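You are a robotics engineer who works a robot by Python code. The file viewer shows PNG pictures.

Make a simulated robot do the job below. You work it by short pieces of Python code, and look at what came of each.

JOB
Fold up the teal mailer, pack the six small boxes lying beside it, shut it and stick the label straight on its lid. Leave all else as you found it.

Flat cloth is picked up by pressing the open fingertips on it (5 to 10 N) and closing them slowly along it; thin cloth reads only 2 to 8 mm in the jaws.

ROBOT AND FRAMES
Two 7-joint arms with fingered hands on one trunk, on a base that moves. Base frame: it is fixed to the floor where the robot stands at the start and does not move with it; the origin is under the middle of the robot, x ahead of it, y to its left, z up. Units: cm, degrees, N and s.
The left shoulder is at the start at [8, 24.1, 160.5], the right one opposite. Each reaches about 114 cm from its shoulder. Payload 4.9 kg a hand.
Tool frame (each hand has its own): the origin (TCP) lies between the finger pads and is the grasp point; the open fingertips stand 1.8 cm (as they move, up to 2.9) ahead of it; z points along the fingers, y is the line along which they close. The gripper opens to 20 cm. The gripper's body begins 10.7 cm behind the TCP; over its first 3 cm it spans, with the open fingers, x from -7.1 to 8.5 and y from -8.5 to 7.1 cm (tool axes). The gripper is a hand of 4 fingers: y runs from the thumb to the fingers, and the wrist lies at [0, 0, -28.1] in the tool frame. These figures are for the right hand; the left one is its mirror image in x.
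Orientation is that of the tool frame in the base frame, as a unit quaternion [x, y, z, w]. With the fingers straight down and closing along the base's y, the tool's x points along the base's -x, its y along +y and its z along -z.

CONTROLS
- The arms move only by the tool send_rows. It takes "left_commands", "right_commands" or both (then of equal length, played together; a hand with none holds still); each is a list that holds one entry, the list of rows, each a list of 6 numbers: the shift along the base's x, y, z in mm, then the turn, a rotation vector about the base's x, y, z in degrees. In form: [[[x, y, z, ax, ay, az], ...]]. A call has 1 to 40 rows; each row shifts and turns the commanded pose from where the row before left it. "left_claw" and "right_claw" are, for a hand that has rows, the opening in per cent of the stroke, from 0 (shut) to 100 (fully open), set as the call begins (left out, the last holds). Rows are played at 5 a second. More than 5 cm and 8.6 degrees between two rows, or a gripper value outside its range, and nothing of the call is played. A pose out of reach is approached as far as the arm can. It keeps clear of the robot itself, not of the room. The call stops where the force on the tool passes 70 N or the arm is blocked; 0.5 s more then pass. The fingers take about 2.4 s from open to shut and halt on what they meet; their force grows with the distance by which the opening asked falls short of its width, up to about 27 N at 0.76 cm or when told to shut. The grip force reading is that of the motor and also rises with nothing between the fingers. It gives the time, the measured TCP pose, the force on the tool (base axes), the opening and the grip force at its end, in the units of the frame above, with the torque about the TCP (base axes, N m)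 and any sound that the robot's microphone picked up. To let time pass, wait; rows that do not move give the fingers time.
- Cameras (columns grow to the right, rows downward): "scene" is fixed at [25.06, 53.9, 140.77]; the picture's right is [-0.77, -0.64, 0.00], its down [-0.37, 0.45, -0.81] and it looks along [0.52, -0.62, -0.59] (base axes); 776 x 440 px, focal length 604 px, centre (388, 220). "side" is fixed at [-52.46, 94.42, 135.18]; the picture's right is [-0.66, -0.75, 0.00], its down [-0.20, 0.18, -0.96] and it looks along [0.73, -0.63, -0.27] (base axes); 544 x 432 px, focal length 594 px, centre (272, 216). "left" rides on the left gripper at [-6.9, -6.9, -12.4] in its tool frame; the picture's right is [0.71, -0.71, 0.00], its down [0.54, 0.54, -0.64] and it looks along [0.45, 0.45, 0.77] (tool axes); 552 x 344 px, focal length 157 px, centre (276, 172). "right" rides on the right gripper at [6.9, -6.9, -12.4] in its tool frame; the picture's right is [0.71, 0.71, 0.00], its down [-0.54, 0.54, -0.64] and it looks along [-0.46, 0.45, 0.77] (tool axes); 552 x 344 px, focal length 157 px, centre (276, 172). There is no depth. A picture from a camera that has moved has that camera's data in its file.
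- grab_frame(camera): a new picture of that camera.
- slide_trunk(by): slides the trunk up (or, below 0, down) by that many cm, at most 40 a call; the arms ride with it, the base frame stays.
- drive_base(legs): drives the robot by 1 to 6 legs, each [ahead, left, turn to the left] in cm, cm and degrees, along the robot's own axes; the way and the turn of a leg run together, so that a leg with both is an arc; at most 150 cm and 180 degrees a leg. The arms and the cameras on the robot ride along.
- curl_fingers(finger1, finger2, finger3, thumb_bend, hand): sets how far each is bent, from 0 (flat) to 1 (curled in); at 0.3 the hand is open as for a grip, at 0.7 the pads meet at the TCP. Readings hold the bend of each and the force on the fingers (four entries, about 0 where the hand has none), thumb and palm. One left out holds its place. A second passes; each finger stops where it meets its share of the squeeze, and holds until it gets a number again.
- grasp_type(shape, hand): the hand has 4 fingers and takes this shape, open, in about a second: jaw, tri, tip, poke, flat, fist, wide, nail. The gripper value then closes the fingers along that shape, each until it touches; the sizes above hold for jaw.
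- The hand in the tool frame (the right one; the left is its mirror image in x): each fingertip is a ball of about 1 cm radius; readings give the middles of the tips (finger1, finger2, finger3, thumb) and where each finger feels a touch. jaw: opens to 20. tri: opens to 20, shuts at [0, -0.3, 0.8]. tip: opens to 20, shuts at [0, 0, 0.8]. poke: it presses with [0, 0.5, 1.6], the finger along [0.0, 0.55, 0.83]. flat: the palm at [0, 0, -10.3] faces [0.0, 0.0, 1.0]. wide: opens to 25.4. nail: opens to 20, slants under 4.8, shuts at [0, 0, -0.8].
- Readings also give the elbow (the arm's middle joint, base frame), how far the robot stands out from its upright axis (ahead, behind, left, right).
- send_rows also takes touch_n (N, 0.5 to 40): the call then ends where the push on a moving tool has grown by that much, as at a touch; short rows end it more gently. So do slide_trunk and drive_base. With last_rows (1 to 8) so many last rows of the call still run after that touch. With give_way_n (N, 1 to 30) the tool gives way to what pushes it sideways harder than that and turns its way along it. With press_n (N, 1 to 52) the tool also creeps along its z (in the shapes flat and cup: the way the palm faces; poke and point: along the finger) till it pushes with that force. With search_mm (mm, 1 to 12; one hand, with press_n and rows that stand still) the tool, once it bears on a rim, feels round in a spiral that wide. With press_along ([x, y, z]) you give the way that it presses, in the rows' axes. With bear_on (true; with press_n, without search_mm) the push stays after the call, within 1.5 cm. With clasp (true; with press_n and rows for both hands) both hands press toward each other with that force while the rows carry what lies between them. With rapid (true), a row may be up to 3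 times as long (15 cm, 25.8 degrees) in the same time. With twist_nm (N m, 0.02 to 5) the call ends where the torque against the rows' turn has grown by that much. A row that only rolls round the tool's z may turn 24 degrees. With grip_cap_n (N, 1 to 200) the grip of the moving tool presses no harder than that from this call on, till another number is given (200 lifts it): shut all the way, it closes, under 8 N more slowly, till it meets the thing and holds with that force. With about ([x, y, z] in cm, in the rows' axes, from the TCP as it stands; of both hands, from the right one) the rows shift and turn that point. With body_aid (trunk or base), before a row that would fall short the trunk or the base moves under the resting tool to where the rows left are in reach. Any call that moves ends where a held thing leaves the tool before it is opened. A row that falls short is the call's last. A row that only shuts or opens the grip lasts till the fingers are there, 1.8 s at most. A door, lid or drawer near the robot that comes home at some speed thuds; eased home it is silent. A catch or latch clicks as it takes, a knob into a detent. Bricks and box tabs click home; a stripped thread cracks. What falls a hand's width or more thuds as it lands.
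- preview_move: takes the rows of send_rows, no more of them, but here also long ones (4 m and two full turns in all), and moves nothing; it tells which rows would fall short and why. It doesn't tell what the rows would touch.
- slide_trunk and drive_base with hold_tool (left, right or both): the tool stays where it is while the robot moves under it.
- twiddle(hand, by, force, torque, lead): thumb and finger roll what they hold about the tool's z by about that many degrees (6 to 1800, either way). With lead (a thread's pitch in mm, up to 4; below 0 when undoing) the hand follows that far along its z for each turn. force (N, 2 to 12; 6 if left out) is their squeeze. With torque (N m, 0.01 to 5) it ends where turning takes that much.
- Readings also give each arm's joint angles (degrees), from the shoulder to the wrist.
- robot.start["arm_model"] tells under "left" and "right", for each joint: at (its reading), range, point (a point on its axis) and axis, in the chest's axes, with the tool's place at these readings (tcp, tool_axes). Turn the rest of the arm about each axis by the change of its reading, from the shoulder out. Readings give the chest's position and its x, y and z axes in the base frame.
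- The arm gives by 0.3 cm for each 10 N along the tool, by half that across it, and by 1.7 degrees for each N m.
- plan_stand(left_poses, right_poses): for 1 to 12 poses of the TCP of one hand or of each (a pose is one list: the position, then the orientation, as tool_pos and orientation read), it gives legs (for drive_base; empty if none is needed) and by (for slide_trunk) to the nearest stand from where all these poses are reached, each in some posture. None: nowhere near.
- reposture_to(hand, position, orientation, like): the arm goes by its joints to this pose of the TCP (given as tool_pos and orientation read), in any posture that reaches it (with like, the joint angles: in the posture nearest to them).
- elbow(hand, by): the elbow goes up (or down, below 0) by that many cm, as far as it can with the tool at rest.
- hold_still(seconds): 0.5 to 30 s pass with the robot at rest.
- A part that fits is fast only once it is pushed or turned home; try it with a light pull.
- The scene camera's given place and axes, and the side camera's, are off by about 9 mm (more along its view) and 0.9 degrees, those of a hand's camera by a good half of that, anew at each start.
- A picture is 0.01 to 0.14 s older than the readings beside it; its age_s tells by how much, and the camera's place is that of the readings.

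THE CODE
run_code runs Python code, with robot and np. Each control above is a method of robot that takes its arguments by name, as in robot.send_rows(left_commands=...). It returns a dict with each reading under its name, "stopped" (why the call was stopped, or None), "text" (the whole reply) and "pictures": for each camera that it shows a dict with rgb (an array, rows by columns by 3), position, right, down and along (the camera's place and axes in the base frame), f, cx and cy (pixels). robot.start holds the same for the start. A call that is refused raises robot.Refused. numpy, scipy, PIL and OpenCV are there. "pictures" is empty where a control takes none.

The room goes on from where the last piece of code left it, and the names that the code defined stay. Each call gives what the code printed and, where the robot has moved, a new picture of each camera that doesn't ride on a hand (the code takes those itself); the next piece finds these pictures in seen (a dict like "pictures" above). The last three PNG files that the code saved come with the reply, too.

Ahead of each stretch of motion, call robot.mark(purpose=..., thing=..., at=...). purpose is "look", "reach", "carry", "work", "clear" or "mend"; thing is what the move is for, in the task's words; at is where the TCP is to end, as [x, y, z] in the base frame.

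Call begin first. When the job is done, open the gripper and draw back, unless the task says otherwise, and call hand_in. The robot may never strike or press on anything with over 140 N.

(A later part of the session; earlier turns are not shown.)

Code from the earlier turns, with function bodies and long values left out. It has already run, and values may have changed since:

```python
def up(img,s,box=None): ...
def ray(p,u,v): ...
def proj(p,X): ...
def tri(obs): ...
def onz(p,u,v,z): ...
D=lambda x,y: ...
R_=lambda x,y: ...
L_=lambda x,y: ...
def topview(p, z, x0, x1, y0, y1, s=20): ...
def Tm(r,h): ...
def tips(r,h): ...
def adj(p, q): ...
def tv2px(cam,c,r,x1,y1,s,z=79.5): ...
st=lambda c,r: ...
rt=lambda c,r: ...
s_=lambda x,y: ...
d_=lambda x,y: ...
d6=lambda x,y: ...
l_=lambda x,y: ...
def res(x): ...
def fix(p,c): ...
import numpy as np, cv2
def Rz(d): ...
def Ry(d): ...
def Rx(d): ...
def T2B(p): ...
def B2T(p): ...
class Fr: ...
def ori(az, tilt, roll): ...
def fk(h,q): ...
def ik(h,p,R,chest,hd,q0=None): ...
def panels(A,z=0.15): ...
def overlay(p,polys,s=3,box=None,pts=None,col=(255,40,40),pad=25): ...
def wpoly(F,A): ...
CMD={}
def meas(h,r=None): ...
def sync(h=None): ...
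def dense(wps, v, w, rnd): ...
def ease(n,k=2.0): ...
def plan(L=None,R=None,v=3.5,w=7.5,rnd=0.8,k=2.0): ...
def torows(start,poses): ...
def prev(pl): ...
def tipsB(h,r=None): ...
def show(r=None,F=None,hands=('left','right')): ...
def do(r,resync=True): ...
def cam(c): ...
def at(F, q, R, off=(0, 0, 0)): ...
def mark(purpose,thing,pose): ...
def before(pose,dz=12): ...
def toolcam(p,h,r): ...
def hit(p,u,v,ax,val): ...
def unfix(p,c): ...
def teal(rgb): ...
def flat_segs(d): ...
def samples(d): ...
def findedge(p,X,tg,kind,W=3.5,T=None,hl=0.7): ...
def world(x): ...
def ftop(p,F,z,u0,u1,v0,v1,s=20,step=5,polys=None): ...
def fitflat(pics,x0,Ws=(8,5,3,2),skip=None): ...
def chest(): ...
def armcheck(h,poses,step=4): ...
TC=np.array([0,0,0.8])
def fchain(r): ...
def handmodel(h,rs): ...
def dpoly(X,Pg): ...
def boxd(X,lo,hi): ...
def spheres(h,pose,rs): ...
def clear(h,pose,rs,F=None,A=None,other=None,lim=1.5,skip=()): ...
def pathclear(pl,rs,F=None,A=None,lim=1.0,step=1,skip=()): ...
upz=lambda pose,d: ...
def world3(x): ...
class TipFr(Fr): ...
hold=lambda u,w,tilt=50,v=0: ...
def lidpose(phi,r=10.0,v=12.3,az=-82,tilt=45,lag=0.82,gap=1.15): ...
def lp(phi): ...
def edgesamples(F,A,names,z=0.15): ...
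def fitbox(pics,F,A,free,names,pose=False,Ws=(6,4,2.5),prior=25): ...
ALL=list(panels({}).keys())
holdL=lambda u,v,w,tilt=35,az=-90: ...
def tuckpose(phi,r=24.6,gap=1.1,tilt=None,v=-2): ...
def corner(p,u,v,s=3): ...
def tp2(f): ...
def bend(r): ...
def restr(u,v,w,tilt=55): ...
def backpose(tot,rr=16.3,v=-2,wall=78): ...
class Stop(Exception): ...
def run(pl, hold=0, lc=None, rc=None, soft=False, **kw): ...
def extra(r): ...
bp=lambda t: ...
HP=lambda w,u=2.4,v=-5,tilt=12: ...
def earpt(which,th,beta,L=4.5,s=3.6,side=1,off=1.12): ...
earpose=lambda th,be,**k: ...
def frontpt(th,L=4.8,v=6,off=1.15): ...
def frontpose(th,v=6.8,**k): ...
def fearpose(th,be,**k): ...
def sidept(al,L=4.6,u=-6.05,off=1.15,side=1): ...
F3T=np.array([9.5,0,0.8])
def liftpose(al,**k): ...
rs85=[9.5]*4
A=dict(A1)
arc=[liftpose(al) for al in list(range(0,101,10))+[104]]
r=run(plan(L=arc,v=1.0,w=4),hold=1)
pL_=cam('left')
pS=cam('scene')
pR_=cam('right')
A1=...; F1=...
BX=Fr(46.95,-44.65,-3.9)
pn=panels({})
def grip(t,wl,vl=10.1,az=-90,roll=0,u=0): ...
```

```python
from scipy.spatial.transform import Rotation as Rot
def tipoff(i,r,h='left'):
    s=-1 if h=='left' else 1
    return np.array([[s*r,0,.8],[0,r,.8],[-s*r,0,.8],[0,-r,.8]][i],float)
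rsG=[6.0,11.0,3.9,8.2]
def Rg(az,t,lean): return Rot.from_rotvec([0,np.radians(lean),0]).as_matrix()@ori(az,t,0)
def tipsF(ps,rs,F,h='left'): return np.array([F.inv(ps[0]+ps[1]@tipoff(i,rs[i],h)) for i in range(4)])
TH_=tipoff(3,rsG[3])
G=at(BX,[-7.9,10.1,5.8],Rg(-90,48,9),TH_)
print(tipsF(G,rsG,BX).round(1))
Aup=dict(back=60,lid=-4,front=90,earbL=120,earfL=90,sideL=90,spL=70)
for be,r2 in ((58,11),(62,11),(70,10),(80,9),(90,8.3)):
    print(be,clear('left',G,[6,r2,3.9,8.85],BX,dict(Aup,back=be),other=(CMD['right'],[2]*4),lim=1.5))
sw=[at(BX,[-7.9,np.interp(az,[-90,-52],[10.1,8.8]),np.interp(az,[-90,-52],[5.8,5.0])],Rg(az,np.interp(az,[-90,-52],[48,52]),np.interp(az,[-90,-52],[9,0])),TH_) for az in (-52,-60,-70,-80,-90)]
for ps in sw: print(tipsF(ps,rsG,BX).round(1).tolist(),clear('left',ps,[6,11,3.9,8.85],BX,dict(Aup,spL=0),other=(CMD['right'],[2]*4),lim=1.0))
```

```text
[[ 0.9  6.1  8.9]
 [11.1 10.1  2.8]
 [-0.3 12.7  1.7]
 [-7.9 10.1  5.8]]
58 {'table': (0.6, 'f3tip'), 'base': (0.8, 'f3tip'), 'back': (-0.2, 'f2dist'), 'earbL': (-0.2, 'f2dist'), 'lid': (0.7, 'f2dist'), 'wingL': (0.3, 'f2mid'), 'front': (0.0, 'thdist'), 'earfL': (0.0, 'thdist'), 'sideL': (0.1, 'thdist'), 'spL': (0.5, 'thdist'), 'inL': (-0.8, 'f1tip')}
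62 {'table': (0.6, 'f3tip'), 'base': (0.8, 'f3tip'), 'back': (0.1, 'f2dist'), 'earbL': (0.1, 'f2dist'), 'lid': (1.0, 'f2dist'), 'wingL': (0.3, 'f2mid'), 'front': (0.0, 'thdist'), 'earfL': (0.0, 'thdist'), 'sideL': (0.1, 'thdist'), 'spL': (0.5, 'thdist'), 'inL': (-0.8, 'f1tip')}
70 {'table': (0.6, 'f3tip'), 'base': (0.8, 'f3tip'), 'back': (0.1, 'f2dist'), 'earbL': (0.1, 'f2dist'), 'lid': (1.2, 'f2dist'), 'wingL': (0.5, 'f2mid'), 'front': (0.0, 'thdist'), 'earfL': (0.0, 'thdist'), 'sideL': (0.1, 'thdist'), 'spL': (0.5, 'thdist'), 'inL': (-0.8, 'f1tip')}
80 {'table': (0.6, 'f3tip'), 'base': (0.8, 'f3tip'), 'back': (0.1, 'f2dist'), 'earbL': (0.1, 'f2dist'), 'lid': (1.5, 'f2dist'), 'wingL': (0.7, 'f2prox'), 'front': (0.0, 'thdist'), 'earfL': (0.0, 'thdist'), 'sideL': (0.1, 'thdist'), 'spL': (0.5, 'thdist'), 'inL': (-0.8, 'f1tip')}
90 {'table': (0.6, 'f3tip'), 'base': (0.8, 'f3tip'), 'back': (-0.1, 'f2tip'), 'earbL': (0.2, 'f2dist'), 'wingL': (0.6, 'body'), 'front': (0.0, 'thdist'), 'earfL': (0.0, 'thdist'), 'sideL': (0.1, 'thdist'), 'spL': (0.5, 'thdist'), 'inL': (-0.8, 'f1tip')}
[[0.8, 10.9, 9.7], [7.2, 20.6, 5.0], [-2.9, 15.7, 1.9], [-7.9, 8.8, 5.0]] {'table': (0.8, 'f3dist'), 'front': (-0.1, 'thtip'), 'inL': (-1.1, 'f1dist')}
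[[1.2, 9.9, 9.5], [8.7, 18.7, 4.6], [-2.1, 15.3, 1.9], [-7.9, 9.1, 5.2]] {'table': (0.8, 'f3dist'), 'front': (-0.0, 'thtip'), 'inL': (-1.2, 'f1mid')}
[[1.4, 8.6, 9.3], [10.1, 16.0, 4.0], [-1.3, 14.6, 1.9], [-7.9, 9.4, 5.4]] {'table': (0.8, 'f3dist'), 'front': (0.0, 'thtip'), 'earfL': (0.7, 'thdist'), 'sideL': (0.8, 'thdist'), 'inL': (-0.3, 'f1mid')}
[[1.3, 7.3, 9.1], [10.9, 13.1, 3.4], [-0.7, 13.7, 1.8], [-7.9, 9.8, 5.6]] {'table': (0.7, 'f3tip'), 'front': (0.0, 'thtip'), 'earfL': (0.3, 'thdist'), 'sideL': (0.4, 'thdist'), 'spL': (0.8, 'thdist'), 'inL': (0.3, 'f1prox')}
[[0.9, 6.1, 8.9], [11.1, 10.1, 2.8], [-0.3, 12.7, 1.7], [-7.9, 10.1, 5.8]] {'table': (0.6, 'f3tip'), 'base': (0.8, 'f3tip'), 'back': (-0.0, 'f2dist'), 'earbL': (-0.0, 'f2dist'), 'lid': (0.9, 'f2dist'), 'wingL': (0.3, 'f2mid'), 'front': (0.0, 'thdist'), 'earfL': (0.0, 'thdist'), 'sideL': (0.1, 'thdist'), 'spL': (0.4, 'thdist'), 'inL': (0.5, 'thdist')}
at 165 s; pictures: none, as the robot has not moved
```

```python
rsG=[6.0,11.0,3.9,8.4]; TH_=tipoff(3,rsG[3])
def K(tip,az,t,lean): return at(BX,tip,Rg(az,t,lean),TH_)
Ar=dict(back=60,lid=-4,front=62,earbL=72,earfL=60,sideL=55)
ret=[liftpose(80),liftpose(60,off=1.3),at(BX,[-6.5,20.5,4.2],ori(-45,80,0),F3T)]
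K0=K([-12.3,18.5,4.7],-45,55,0); K1=K([-12.0,10.0,4.5],-45,55,0); K2=K([-7.9,9.3,5.1],-45,54,0)
for ps,al in zip(ret,(80,60,55)): print('ret',clear('left',ps,rs85,BX,dict(Ar,sideL=al),other=(CMD['right'],[2]*4),lim=1.5))
print('curl',clear('left',ret[-1],rsG,BX,Ar,lim=2), tipsF(ret[-1],rsG,BX).round(1).tolist())
old=CMD['left']; CMD['left']=ret[-1]
pl=plan(L=[at(BX,[-8.5,24.5,8.5],ori(-45,66,0)),K0],v=2.0,w=5); CMD['left']=old
for i,ps in enumerate(pl['left']): print(i,tipsF(ps,rsG,BX).round(1).tolist(),clear('left',ps,rsG,BX,Ar,lim=1.2))
def sideangle(ps,rs,A0,key='sideL',rng=range(40,110),names=('sideL','spL','inL')):
    for al in list(rng)[::-1]:
        c=clear('left',ps,rs,BX,dict(A0,**{key:al}),lim=0.3)
        hit=[(k,c[k]) for k in names if k in c and c[k][0]<0.02]
        if hit: return al,hit
for nm,ps in (('K0',K0),('K1',K1),('K2',K2)): print(nm,tipsF(ps,rsG,BX).round(1).tolist(),sideangle(ps,rsG,Ar),clear('left',ps,rsG,BX,dict(Ar,sideL=90),lim=1.0))
```

```text
ret {'earfL': (-1.0, 'f3dist'), 'sideL': (0.1, 'f3tip'), 'spL': (1.2, 'f3tip')}
ret {'earfL': (0.0, 'f3tip'), 'sideL': (0.2, 'f3tip'), 'spL': (1.3, 'f3tip')}
ret {}
curl {'inL': (0.3, 'f3tip')} [[-4.6, 18.6, 19.5], [2.4, 27.1, 13.6], [-5.8, 19.8, 9.7], [-11.3, 13.4, 13.6]]
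0 [[-4.8, 19.0, 18.9], [2.2, 27.6, 13.0], [-6.1, 20.3, 9.2], [-11.5, 13.9, 13.0]] {'inL': (1.0, 'f3tip')}
1 [[-5.1, 19.7, 17.8], [1.7, 28.5, 11.9], [-6.8, 21.4, 8.2], [-12.1, 14.8, 11.9]] {}
2 [[-5.5, 20.6, 16.3], [1.0, 29.7, 10.6], [-7.6, 22.7, 6.9], [-12.7, 15.9, 10.6]] {}
3 [[-5.9, 21.5, 14.9], [0.3, 30.8, 9.3], [-8.4, 24.0, 5.6], [-13.4, 17.1, 9.3]] {}
4 [[-5.8, 22.1, 13.3], [0.1, 31.6, 7.9], [-8.8, 25.0, 4.4], [-13.6, 17.9, 7.9]] {}
5 [[-5.1, 22.1, 11.7], [0.6, 32.0, 6.4], [-8.5, 25.6, 3.1], [-13.1, 18.3, 6.4]] {}
6 [[-4.3, 22.0, 10.3], [1.1, 32.1, 5.3], [-8.1, 25.9, 2.0], [-12.6, 18.4, 5.3]] {'items': (0.7, 'f2tip')}
7 [[-3.9, 22.0, 9.6], [1.4, 32.2, 4.7], [-7.9, 26.0, 1.5], [-12.3, 18.5, 4.7]] {'items': (0.1, 'f2tip')}
K0 [[-3.9, 22.0, 9.6], [1.4, 32.2, 4.7], [-7.9, 26.0, 1.5], [-12.3, 18.5, 4.7]] (45, [('inL', (-0.1, 'f1tip'))]) {'items': (0.1, 'f2tip')}
K1 [[-3.6, 13.5, 9.4], [1.7, 23.7, 4.5], [-7.6, 17.5, 1.3], [-12.0, 10.0, 4.5]] (84, [('inL', (-0.1, 'f1tip'))]) {'front': (0.9, 'thtip'), 'inL': (0.9, 'f1tip')}
K2 [[0.5, 12.7, 10.0], [5.8, 23.0, 5.1], [-3.6, 16.9, 1.9], [-7.9, 9.3, 5.1]] (109, [('sideL', (-0.4, 'thtip'))]) {'table': (0.8, 'f3dist'), 'front': (-0.1, 'thdist'), 'earfL': (-0.0, 'thmid'), 'sideL': (1.0, 'thdist'), 'inL': (0.2, 'f1tip')}
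at 165 s; pictures: none, as the robot has not moved
```

```python
ret=[liftpose(80),liftpose(60,off=1.3),at(BX,[-7.8,22.5,3.0],ori(-45,76,3),F3T)]
print(clear('left',ret[-1],rsG,BX,Ar,lim=2),clear('left',ret[-1],rs85,BX,Ar,lim=2))
mark('reach','teal mailer: grip front, back and left side wall',K2)
r=run(plan(L=ret,v=2.0,w=5))
r=do(robot.curl_fingers(finger1=bend(6.0),finger2=bend(11),finger3=bend(3.9),thumb_bend=bend(8.4),hand='left'),resync=False); show(F=BX); print(r['left_fingertips'],r['left_bend'])
pL_=cam('left'); pS=cam('scene'); pR_=cam('right'); pD=cam('side')
F1,A1=fitbox([pS,pL_,pR_],BX,Ar,['front','back','lid','sideL'],['base','back','lid','tuck','wingL','wingR','front','earfR','sideL','inL','sideR','inR'],pose=True,Ws=(10,6,4,2.5))
overlay(pL_,wpoly(F1,A1),2)[0].save('l.png'); overlay(pS,wpoly(F1,A1),3,box=(440,30,700,330))[0].save('s.png')
```

```text
{} {}
  >> ['right_still pressing with: 30', 'right_touch: [[1.74, 0.66, 1.85], [0.6, 1.66, 1.91], -, -]']
  >> ['left_mean force: [-0.09, 0.15, 0.14]', 'right_mean force: [-1.75, 0.08, 28.03]', 'right_still pressing with: 30', 'right_touch: [[1.64, 0.74, 1.9], [0.54, 1.65, 1.89], -, -]']
t 168.7 stopped None | chest [-0.9, -28.51, 158.75] [('right_touch', [[1.64, 0.74, 1.9], [0.54, 1.65, 1.89], None, None])]
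  left tcp [-7.09 21.16 12.45] err [-0.01  0.09  0.05] 0.3 F [-1.  -0.9 -0.4] M [0.   0.   0.02] w 8.9 ff [0.1, 0.0, 0.0, 0.1, 0.0, 0.1]
     tips [[-5.7, 19.3, 18.0], [1.2, 28.2, 12.8], [-7.1, 21.5, 7.4], [-12.6, 14.6, 11.8]] q [-6, -26, 4, 96, 90, -46, -16] elbowT [-15.  -2.  37.]
  right tcp [ 3.78 -5.12  2.49] err [ 0.17 -0.09 -0.09] 0.2 F [-1.6  0.1 27.6] M [0.02 0.37 0.03] w 1.99 ff [12.2, 15.7, 0.0, 0.0, 0.1, 0.0]
     tips [[2.6, -6.4, 1.4], [2.5, -3.8, 1.4], [5.2, -3.6, 2.1], [5.4, -6.5, 2.0]] q [0, -3, -2, 93, -1, -78, -131] elbowT [  3. -52.  34.]
[[-5.97, -0.03, 0.87], [-0.01, 10.81, 0.81], [4.95, -0.01, 0.92], [0.04, -8.51, 0.83]] [0.5, 0.31, 0.54, 0.41]
fit {'front': (58.9, 2.2), 'back': (60.3, 1.3), 'lid': (-3.9, 1.6), 'sideL': (50.3, 0.4), 'a': (47.0, 0.0), 'b': (-44.8, 0.1), 'h': (-3.3, 0.2)} 129 0.56
at 169 s; pictures: scene, side, l.png, s.png
```

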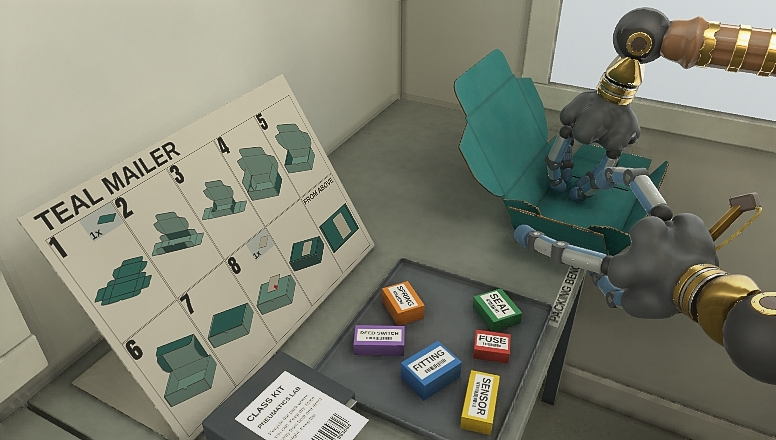

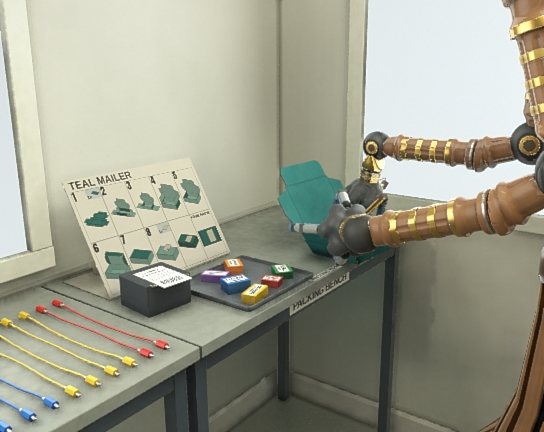

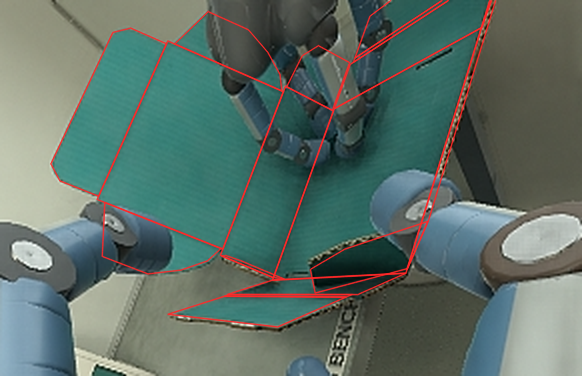

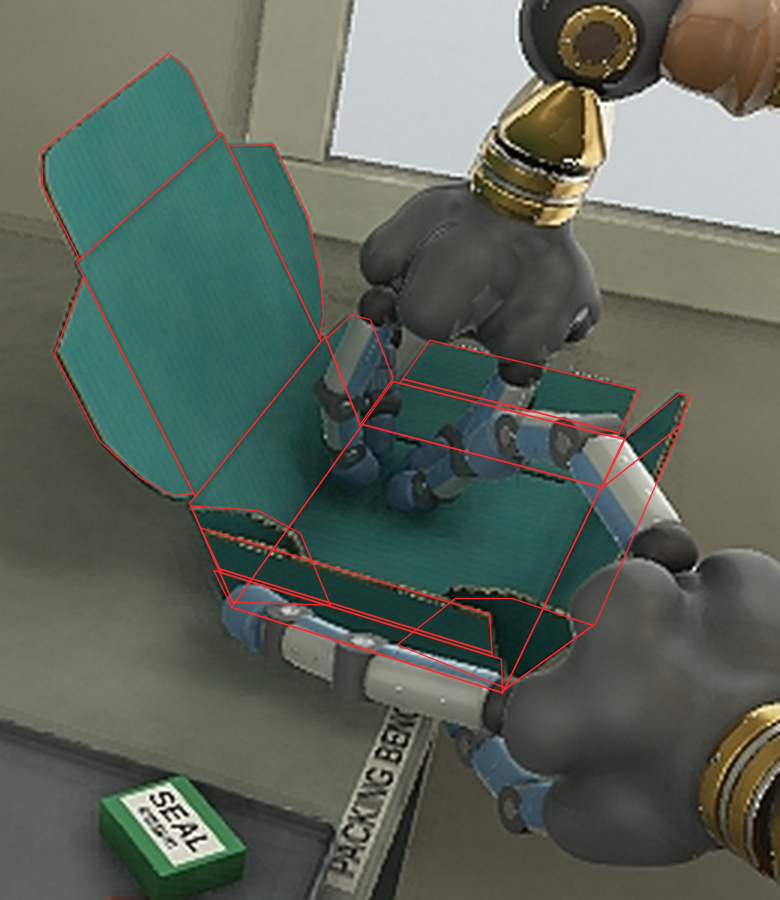

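```python
BX=Fr(47.0,-44.75,-3.5)
F1b,A1=fitbox([pS,pL_,pR_],BX,dict(A1,earfL=75,front=62),['front','earfL','earbL'],['front','earfR','earfL','earbL'],Ws=(10,6,4,2.5))
Ar=dict(A1)
def Rg2(az,t,roll): return ori(az,t,roll)
K0=at(BX,[-12.4,18.8,3.7],ori(-45,57,6),TH_); K1=at(BX,[-11.9,10.0,4.3],ori(-45,55,2),TH_); K2=K([-7.9,9.3,5.1],-45,54,0)
w0=at(BX,[-9.0,25.0,9.5],ori(-45,68,5))
pl=plan(L=[w0,K0],v=2.0,w=5)
for i,ps in enumerate(pl['left']): print(i,tipsF(ps,rsG,BX).round(1).tolist(),clear('left',ps,rsG,BX,Ar,lim=1.2))
old=CMD['left']; CMD['left']=K0; pl2=plan(L=[K1,K2],v=1.5,w=5); CMD['left']=old
for i,ps in enumerate(pl2['left']):
    c=clear('left',ps,rsG,BX,Ar,lim=1.0)
    print(i,tipsF(ps,rsG,BX).round(1).tolist(),{k:c[k] for k in c if k not in('inL','spL','sideL')})
armcheck('left',pl['left']+pl2['left'],6)
```

```text
fit {'front': (62.6, 1.1), 'earfL': (65.7, 4.1), 'earbL': (70.5, 1.1)} 37 0.64
0 [[-5.9, 19.9, 17.5], [1.2, 28.8, 12.4], [-7.3, 22.1, 8.0], [-12.8, 15.4, 11.3]] {}
1 [[-6.4, 20.8, 16.6], [0.6, 29.9, 11.6], [-8.0, 23.4, 7.2], [-13.4, 16.6, 10.3]] {}
2 [[-6.9, 21.9, 15.3], [-0.0, 31.2, 10.5], [-8.8, 24.9, 6.1], [-14.1, 18.0, 9.1]] {}
3 [[-6.6, 22.3, 13.7], [0.1, 31.8, 9.2], [-8.8, 25.7, 4.7], [-14.1, 18.7, 7.6]] {}
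4 [[-5.6, 22.0, 11.8], [0.9, 31.8, 7.5], [-8.2, 26.0, 3.1], [-13.4, 18.8, 5.8]] {'inL': (1.2, 'f1tip')}
5 [[-4.7, 21.8, 10.2], [1.7, 31.7, 6.1], [-7.6, 26.1, 1.8], [-12.7, 18.8, 4.4]] {'inL': (0.6, 'f1tip')}
6 [[-4.3, 21.6, 9.4], [2.0, 31.7, 5.4], [-7.4, 26.2, 1.2], [-12.4, 18.8, 3.7]] {'items': (0.8, 'f2tip'), 'inL': (0.6, 'f1dist')}
0 [[-4.2, 21.0, 9.4], [2.0, 31.1, 5.4], [-7.4, 25.5, 1.2], [-12.4, 18.2, 3.7]] {'items': (0.8, 'f2tip')}
1 [[-4.1, 19.9, 9.4], [2.0, 29.9, 5.3], [-7.4, 24.3, 1.2], [-12.3, 17.0, 3.8]] {'items': (0.7, 'f2tip')}
2 [[-4.0, 18.4, 9.4], [2.1, 28.5, 5.2], [-7.3, 22.8, 1.2], [-12.2, 15.4, 3.9]] {'items': (0.8, 'f2tip')}
3 [[-3.9, 16.9, 9.5], [2.1, 27.1, 5.1], [-7.3, 21.3, 1.3], [-12.1, 13.9, 4.0]] {}
4 [[-3.8, 15.5, 9.5], [2.1, 25.6, 5.0], [-7.3, 19.8, 1.3], [-12.0, 12.4, 4.1]] {}
5 [[-3.6, 14.1, 9.5], [2.1, 24.3, 4.9], [-7.3, 18.4, 1.3], [-11.9, 10.9, 4.3]] {}
6 [[-2.8, 13.2, 9.6], [2.8, 23.4, 4.9], [-6.6, 17.5, 1.5], [-11.1, 10.0, 4.5]] {'front': (0.3, 'thtip'), 'earfL': (0.7, 'thdist')}
7 [[-1.3, 13.0, 9.7], [4.1, 23.2, 5.0], [-5.3, 17.1, 1.7], [-9.7, 9.6, 4.7]] {'table': (0.6, 'f3tip'), 'front': (-1.1, 'thtip'), 'earfL': (-0.1, 'thdist')}
8 [[-0.1, 12.8, 9.9], [5.3, 23.1, 5.1], [-4.1, 17.0, 1.9], [-8.5, 9.4, 5.0]] {'table': (0.7, 'f3dist'), 'front': (-0.6, 'thdist'), 'earfL': (-0.2, 'thdist')}
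9 [[0.5, 12.7, 10.0], [5.8, 23.0, 5.1], [-3.6, 16.9, 1.9], [-7.9, 9.3, 5.1]] {'table': (0.8, 'f3dist'), 'front': (-0.2, 'thdist'), 'earfL': (-0.1, 'thmid')}
l [ 41. -23.  12.] [ -3. -25.   3.  96.  88. -47. -15.] 0.0 elbow [-15.  -2.  37.] wrist [23. -2. 19.]
l [ 42. -20.   5.] [ -1. -22.   2.  95.  61. -48.   2.] 0.0 elbow [-12.  -3.  36.] wrist [26. -2. 20.]
l [ 42. -27.   5.] [ -4. -21.  -6.  96.  50. -40.  18.] 0.0 elbow [-12.  -3.  36.] wrist [ 27. -10.  21.]
l [ 46. -29.   6.] [ -6. -16.  -7.  94.  45. -40.  28.] 0.0 elbow [-8. -3. 35.] wrist [ 31. -12.  22.]
at 169 s; pictures: none, as the robot has not moved
```

```python
K2=K([-8.0,9.3,5.1],-46,54,0)
pl=plan(L=[w0,K0,K1,K2],v=1.7,w=5)
for i,ps in enumerate(pl['left'][:11]): print(i,tipsF(ps,rsG,BX)[0].round(1),clear('left',ps,rsG,BX,Ar,lim=0.8))
mark('work','teal mailer: hold the front wall and left side wall upright',K2)
r=run(pl,hold=1); show(F=BX); print(r['left_fingertips'],r['left_bend'])
pL_=cam('left'); pS=cam('scene'); pR_=cam('right'); pD=cam('side')
F1,A1=fitbox([pS,pL_,pR_],BX,dict(Ar,front=88,sideL=88,earfL=90,earbL=90),['front','back','lid','sideL'],['base','back','lid','tuck','wingL','wingR','front','earfR','sideL','inL','sideR','inR'],pose=True,Ws=(10,6,4,2.5))
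overlay(pL_,wpoly(F1,A1),2)[0].save('l.png'); overlay(pS,wpoly(F1,A1),3,box=(440,30,700,330))[0].save('s.png'); overlay(pR_,wpoly(F1,A1),2)[0].save('r.png')
```

```text
0 [-5.8 19.8 17.6] {}
1 [-6.2 20.6 16.8] {}
2 [-6.7 21.5 15.8] {}
3 [-6.9 22.2 14.7] {}
4 [-6.4 22.3 13.2] {}
5 [-5.5 22.  11.6] {}
6 [-4.7 21.6 10.1] {'inL': (0.4, 'f1tip')}
7 [-4.2 20.5  9.5] {'items': (0.8, 'f2tip'), 'inL': (-0.4, 'f1dist')}
8 [-4.1 19.   9.4] {'items': (0.7, 'f2tip'), 'inL': (-1.0, 'f1tip')}
9 [-3.9 17.4  9.5] {'inL': (0.2, 'f1tip')}
10 [-3.8 15.9  9.5] {}
  >> ['left_touch: [[-6.19, -0.61, 1.99], -, -, [-0.25, -8.4, 1.26]]', 'right_still pressing with: 30', 'right_touch: [[1.7, 0.68, 1.88], [0.64, 1.7, 1.86], -, -]']
t 172.6 stopped None | chest [-0.92, -28.51, 158.75] [('left_touch', [[-6.19, -0.61, 1.99], None, None, [-0.25, -8.4, 1.26]]), ('right_touch', [[1.7, 0.68, 1.88], [0.64, 1.7, 1.86], None, None])]
  left tcp [-2.39 15.7   5.62] err [0.01 0.1  0.05] 0.2 F [-2.9  0.4 -1.6] M [-0.03 -0.07 -0.07] w 9.4 ff [1.4, 0.1, 0.0, 0.0, 1.8, 0.0]
     tips [[0.6, 12.6, 10.0], [6.0, 22.9, 5.2], [-3.6, 17.0, 2.0], [-8.4, 9.0, 5.1]] q [-7, -17, -6, 95, 46, -41, 26] elbowT [-8. -3. 35.]
  right tcp [ 3.66 -5.07  2.51] err [ 0.14 -0.11 -0.07] 0.2 F [-1.3  1.2 31.1] M [-0.01  0.44  0.  ] w 1.98 ff [16.4, 14.8, 0.0, 0.0, 0.0, 0.0]
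     tips [[2.5, -6.4, 1.4], [2.4, -3.8, 1.4], [5.1, -3.6, 2.1], [5.3, -6.5, 2.0]] q [0, -3, -2, 93, -1, -78, -131] elbowT [  3. -52.  34.]
[[-6.12, 0.04, 0.89], [0.03, 11.03, 0.75], [3.94, 0.03, 0.75], [0.01, -9.02, 0.83]] [0.49, 0.3, 0.58, 0.4]
fit {'front': (249.8, 2.3), 'back': (59.7, 1.7), 'lid': (-2.5, 2.6), 'sideL': (85.8, 0.3), 'a': (46.8, 0.0), 'b': (-44.5, 0.0), 'h': (-3.1, 0.2)} 109 0.78
at 173 s; pictures: scene, side, l.png, s.png, r.png
```

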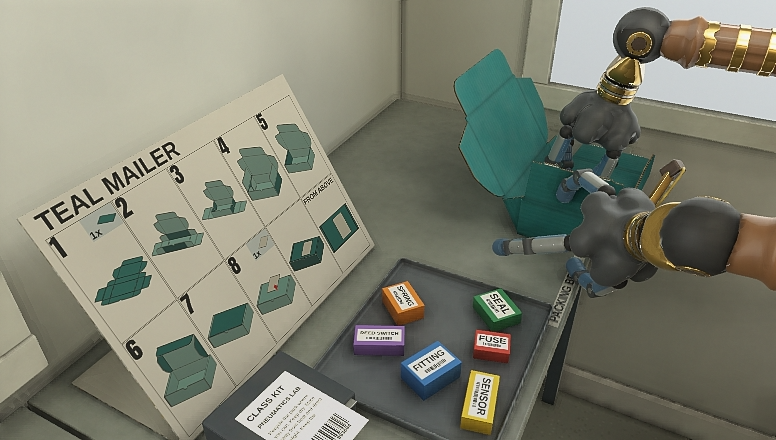

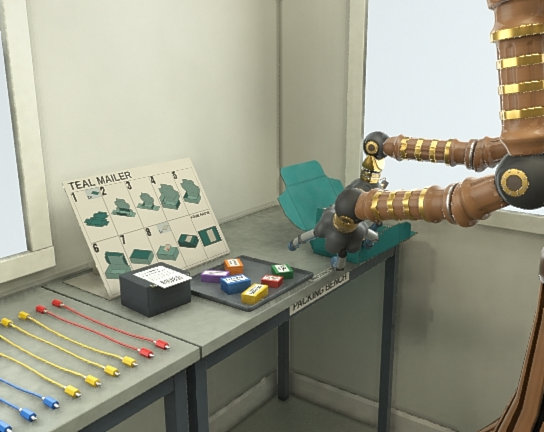

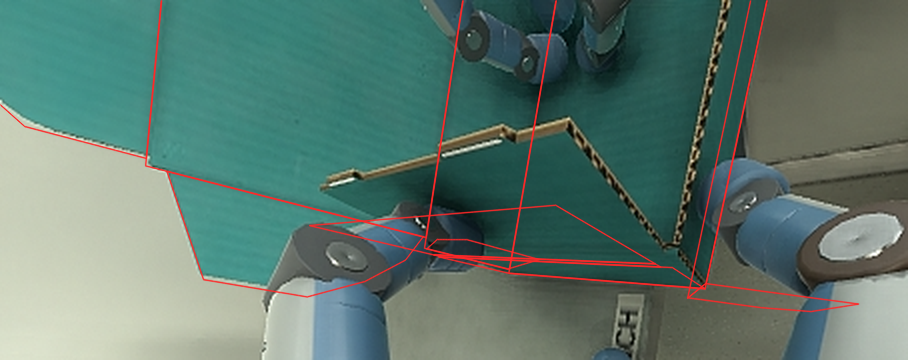

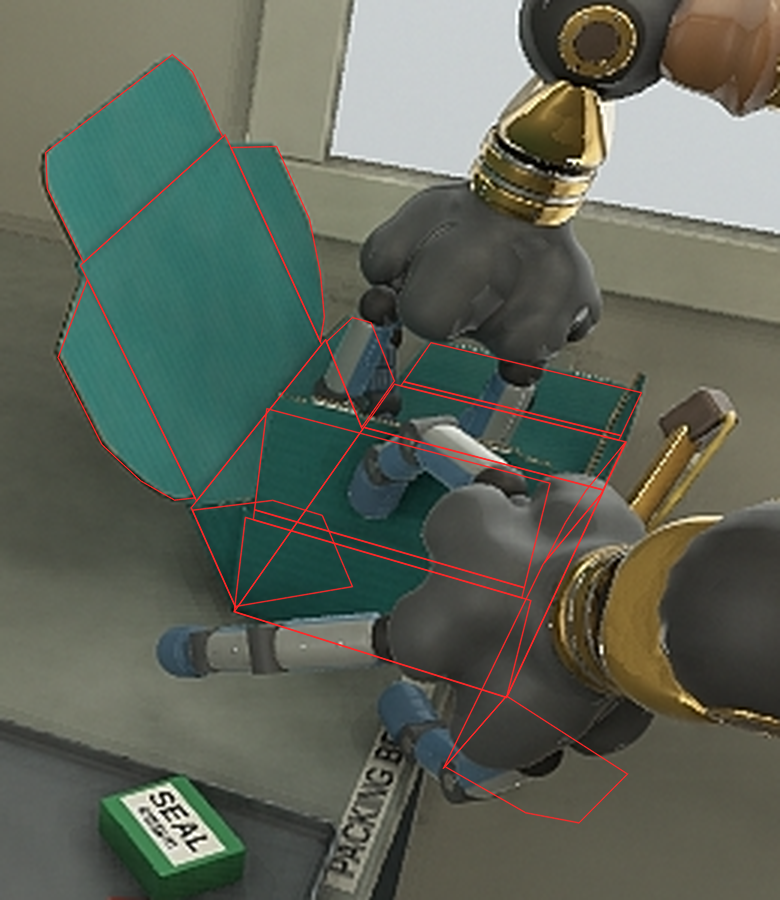

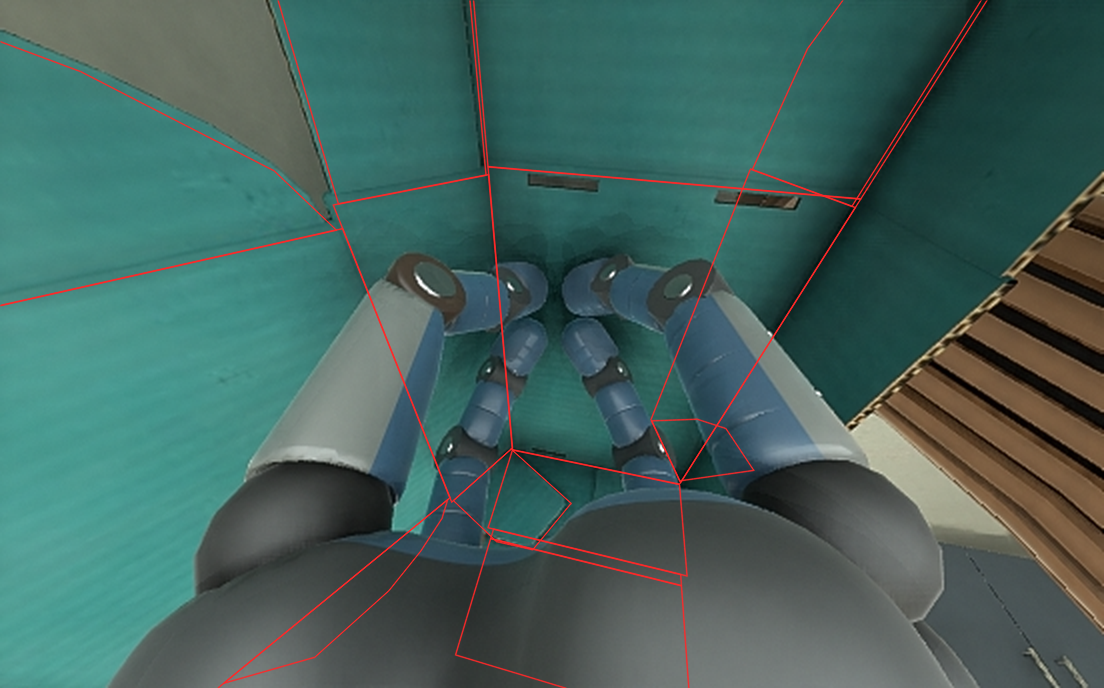

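```python
A0=dict(Ar,front=90,sideL=91,earfL=90,earbL=90)
F1,A1=fitbox([pS,pL_,pR_],BX,A0,['front','sideL'],['base','back','lid','tuck','wingL','wingR','front','earfR','sideL','inL','sideR','inR'],pose=True,Ws=(4,3,2.5),prior=4)
overlay(pL_,wpoly(F1,A1),4,box=(190,110,400,240),pad=0)[0].save('l.png'); up(pL_['rgb'],8,(310,150,400,230)).save('s.png')
```

```text
fit {'front': (92.2, 0.4), 'sideL': (92.2, 0.3), 'a': (46.8, 0.0), 'b': (-44.5, 0.0), 'h': (-3.1, 0.2)} 108 0.61
at 173 s; pictures: l.png, s.png
```

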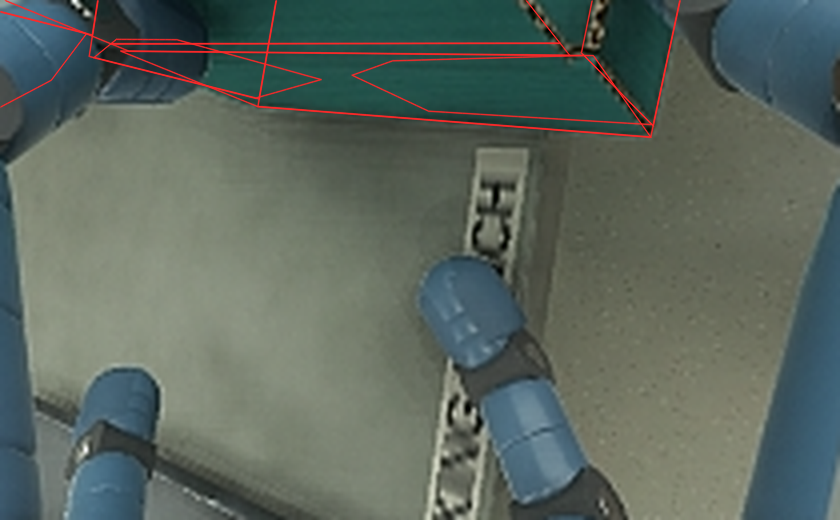

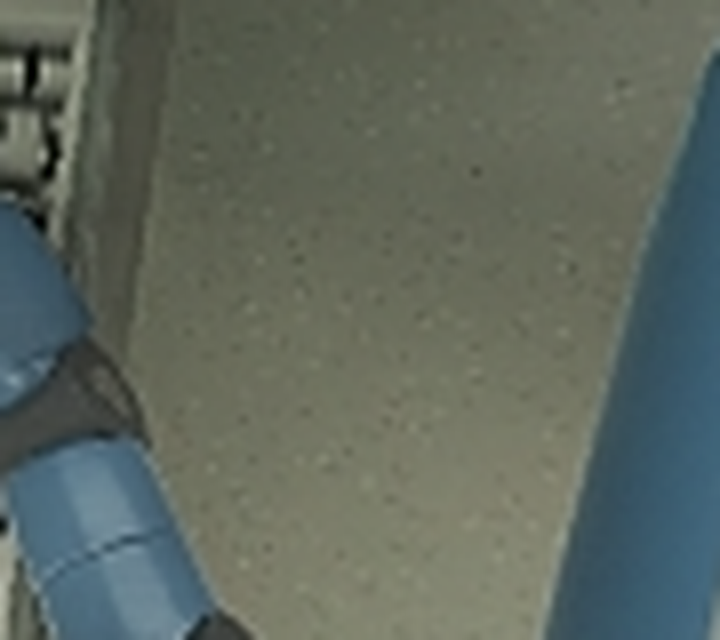

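```python
BX=Fr(46.9,-44.6,-3.3)
def swing(az,lean=10.): 
    f=np.interp(az,[-90,-46],[1,0]); return K([-7.95,9.2+0.85*f,5.1+0.75*f],az,54-6*f,lean*f)
for az in (-46,-60,-76,-90): print(az,tipsF(swing(az),rsG,BX).round(1).tolist())
mark('work','teal mailer: bend the left inner wall over',swing(-90))
r=run(plan(L=[swing(az) for az in (-52,-58,-64,-70,-77)],v=1.0,w=3.0),hold=1); show(F=BX); print(r['left_fingertips'],r['left_bend'])
pL_=cam('left'); pS=cam('scene'); pR_=cam('right'); pD=cam('side')
up(pL_['rgb'],2).save('l.png'); up(pS['rgb'],4,(460,100,680,300)).save('s.png'); up(pR_['rgb'],4,(180,140,420,320)).save('r.png')
```

```text
-46 [[0.5, 12.5, 10.0], [6.0, 22.7, 5.1], [-3.5, 16.7, 1.9], [-7.9, 9.2, 5.1]]
-60 [[1.4, 10.5, 9.6], [8.8, 19.2, 4.4], [-2.1, 15.7, 1.9], [-7.9, 9.5, 5.3]]
-76 [[1.6, 8.1, 9.1], [10.7, 14.5, 3.4], [-0.8, 14.2, 1.8], [-7.9, 9.8, 5.6]]
-90 [[1.1, 6.0, 8.8], [11.2, 10.0, 2.5], [-0.2, 12.7, 1.5], [-7.9, 10.0, 5.8]]
  >> ['left_touch: [[-5.96, 0.05, 1.91], -, -, [-0.13, -7.82, 0.52]]', 'right_still pressing with: 30', 'right_touch: [[1.85, 0.5, 2.0], [0.44, 2.03, 2.01], -, -]']
t 176.0 stopped None | chest [-0.88, -28.46, 158.75] [('left_touch', [[-5.96, 0.05, 1.91], None, None, [-0.13, -7.82, 0.52]]), ('right_touch', [[1.85, 0.5, 2.0], [0.44, 2.03, 2.01], None, None])]
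  left tcp [ 0.02 12.47  5.28] err [-0.08  0.19  0.13] 0.6 F [-3.   4.1  4.1] M [-0.33 -0.11 -0.05] w 8.58 ff [5.5, 0.1, 0.0, 0.0, 3.7, 0.1]
     tips [[1.1, 8.1, 9.2], [10.8, 14.4, 3.5], [-0.8, 14.4, 1.8], [-8.1, 9.9, 5.6]] q [-9, 2, -1, 79, 50, -74, 11] elbowT [ 6. -5. 34.]
  right tcp [ 3.82 -4.96  2.69] err [0.2  0.15 0.11] 0.2 F [-4.4  1.4 33. ] M [ 0.01  0.57 -0.01] w 1.94 ff [18.3, 16.7, 0.0, 0.0, 0.1, 0.0]
     tips [[2.8, -6.6, 1.5], [2.6, -3.5, 1.6], [5.3, -3.5, 2.3], [5.5, -6.4, 2.2]] q [0, -3, -2, 93, -1, -78, -131] elbowT [  3. -52.  34.]
[[-5.91, -0.39, 0.83], [0.03, 11.03, 0.75], [3.94, 0.03, 0.75], [0.06, -8.47, 0.91]] [0.5, 0.3, 0.58, 0.42]
at 176 s; pictures: scene, side, l.png, s.png, r.png
```

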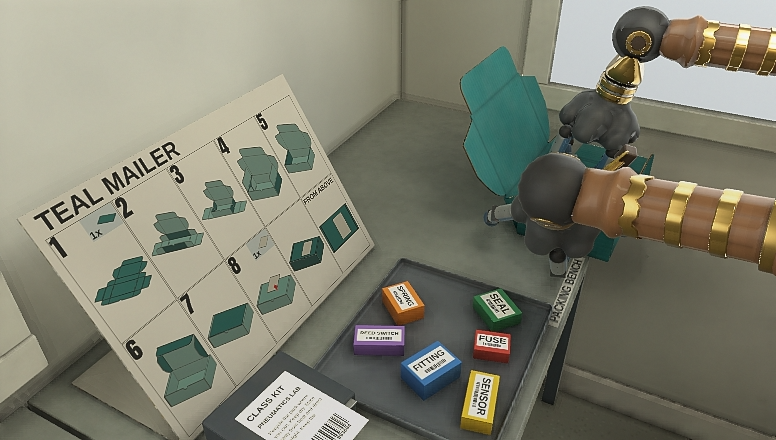

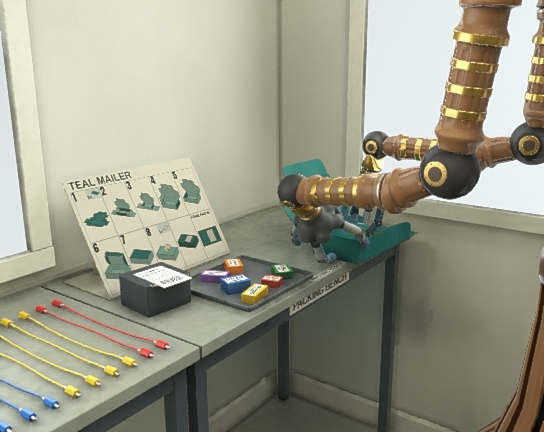

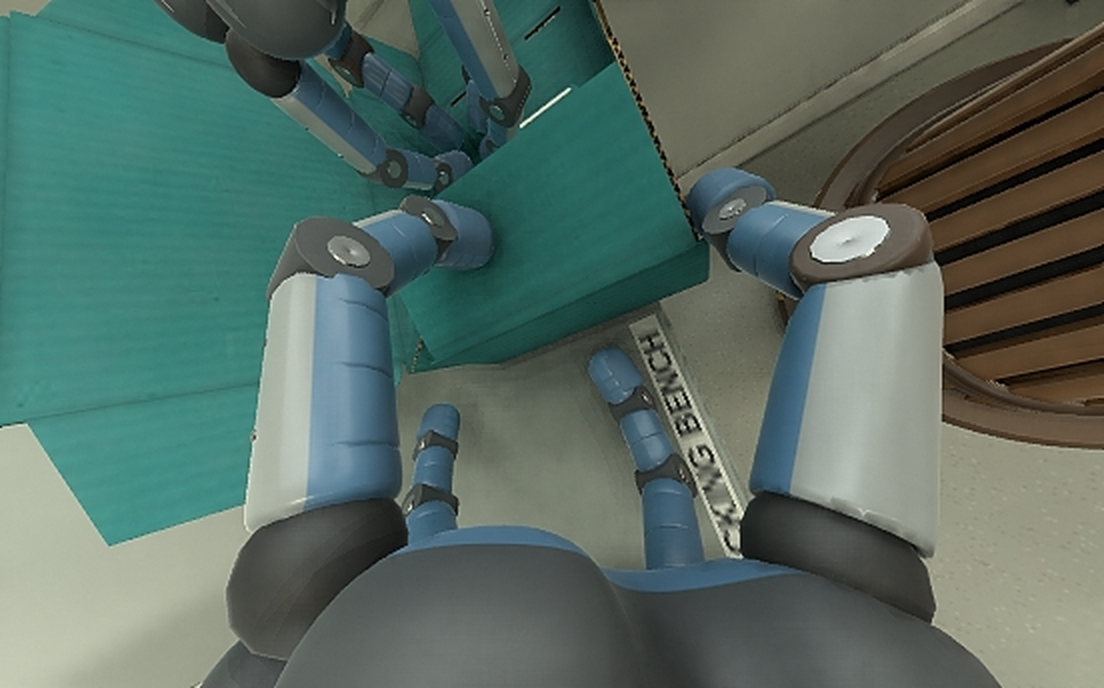

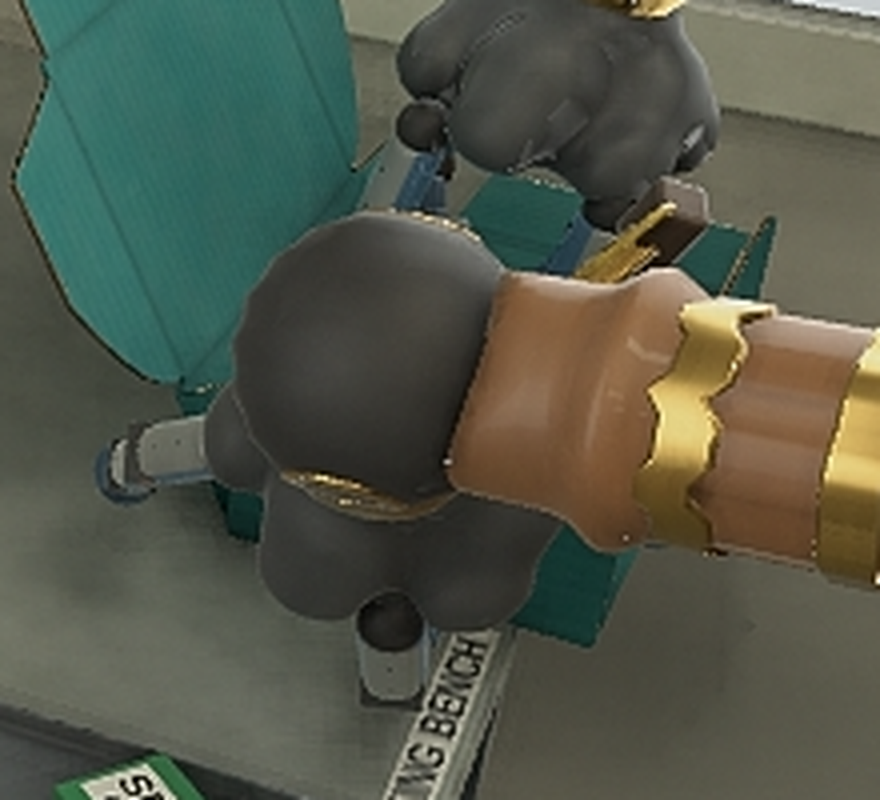

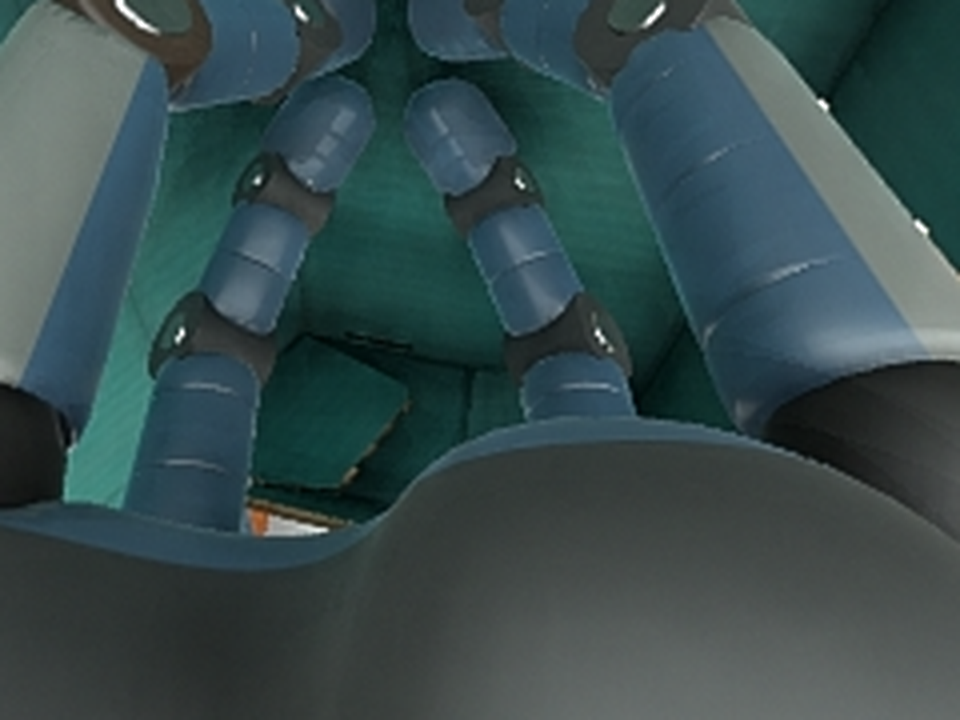

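```python
F1,A1=fitbox([pS,pL_,pR_],BX,dict(A0,back=66,lid=-4,spL=65,front=94),['back','lid'],['lid','tuck','wingL','wingR'],Ws=(8,5,3),prior=8)
G=K([-8.0,10.05,5.7],-90,48,8)
print(tipsF(G,rsG,BX).round(1).tolist(),clear('left',G,rsG,BX,dict(A1,spL=75),other=(CMD['right'],[2]*4),lim=1.0))
r=run(plan(L=[K([-7.95,9.92,5.66],-83,49,7.6),G],v=0.8,w=3.0),hold=1); show(F=BX,hands=('left',))
mark('work','teal mailer: bring the back wall upright',G)
r=do(robot.curl_fingers(finger2=bend(7.7),hand='left'),resync=False); show(F=BX); print(r['left_fingertips'],r['left_bend'])
pL_=cam('left'); pS=cam('scene'); pR_=cam('right'); pD=cam('side')
up(pL_['rgb'],2).save('l.png'); up(pS['rgb'],4,(460,30,700,300)).save('s.png'); up(pR_['rgb'],4,(180,140,420,320)).save('r.png')
```

```text
fit {'back': (64.9, 1.1), 'lid': (-5.5, 1.6)} 28 0.86
[[0.9, 6.0, 8.9], [11.2, 10.0, 3.0], [-0.1, 12.7, 1.7], [-8.0, 10.0, 5.7]] {'table': (0.6, 'f3tip'), 'base': (0.8, 'f3tip'), 'back': (0.4, 'f2dist'), 'earbL': (0.4, 'f2dist'), 'wingL': (0.1, 'f2mid'), 'front': (-0.1, 'thtip'), 'earfL': (0.0, 'thdist'), 'sideL': (-0.3, 'thdist'), 'spL': (0.0, 'thdist'), 'inL': (-0.2, 'f1tip')}
  >> ['left_touch: [[-6.37, 1.05, 2.09], -, -, [0.12, -7.83, -0.3]]', 'right_still pressing with: 30', 'right_touch: [[2.07, 0.48, 1.93], [0.4, 1.85, 1.98], -, -]']
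t 177.9 stopped None | chest [-0.96, -28.51, 158.87] [('left_touch', [[-6.37, 1.05, 2.09], None, None, [0.12, -7.83, -0.3]]), ('right_touch', [[2.07, 0.48, 1.93], [0.4, 1.85, 1.98], None, None])]
  left tcp [ 0.5  10.85  5.39] err [0.11 0.21 0.33] 1.0 F [-2.8  3.8  7.4] M [-0.53 -0.14 -0.06] w 9.53 ff [8.4, 0.0, 0.0, 0.0, 1.3, 0.1]
     tips [[1.4, 6.1, 9.4], [11.4, 10.3, 3.4], [0.1, 12.9, 2.0], [-8.4, 10.3, 6.1]] q [-9, 10, -2, 70, 50, -83, 2] elbowT [12. -6. 36.]
  >> ['left_mean force: [-1.96, 1.44, 4.14]', 'left_touch: [[-5.62, 1.16, 2.02], [-0.11, 7.9, 1.14], -, [0.0, -7.98, -0.43]]', 'right_mean force: [-1.29, 1.32, 31.1]', 'right_still pressing with: 30', 'right_touch: [[1.99, 0.52, 2.0], [0.47, 2.04, 2.0], -, -]']
t 179.2 stopped None | chest [-0.82, -28.42, 158.76] [('left_touch', [[-5.62, 1.16, 2.02], [-0.11, 7.9, 1.14], None, [0.0, -7.98, -0.43]]), ('right_touch', [[1.99, 0.52, 2.0], [0.47, 2.04, 2.0], None, None])]
  left tcp [ 0.44 10.69  5.28] err [0.05 0.05 0.22] 0.2 F [-1.7  1.7  3.5] M [-0.1  -0.03 -0.05] w 9.39 ff [1.9, 1.4, 0.0, 0.1, 2.8, 0.1]
     tips [[1.6, 6.4, 8.8], [8.9, 9.7, 3.3], [-0.0, 12.8, 1.9], [-8.4, 10.0, 5.8]] q [-9, 10, -2, 70, 50, -83, 3] elbowT [13. -6. 35.]
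  right tcp [ 3.84 -4.97  2.65] err [0.23 0.14 0.07] 0.2 F [-0.9  1.6 29.1] M [ 0.07  0.43 -0.04] w 2.04 ff [15.3, 14.8, 0.0, 0.0, 0.0, 0.0]
     tips [[2.8, -6.6, 1.5], [2.7, -3.5, 1.5], [5.3, -3.5, 2.2], [5.5, -6.4, 2.1]] q [0, -3, -2, 93, -1, -78, -131] elbowT [  3. -52.  34.]
[[-5.55, 0.62, 0.77], [-0.1, 8.68, 1.2], [3.94, 0.03, 0.75], [0.0, -8.82, 1.01]] [0.51, 0.39, 0.58, 0.43]
at 179 s; pictures: scene, side, l.png, s.png, r.png
```

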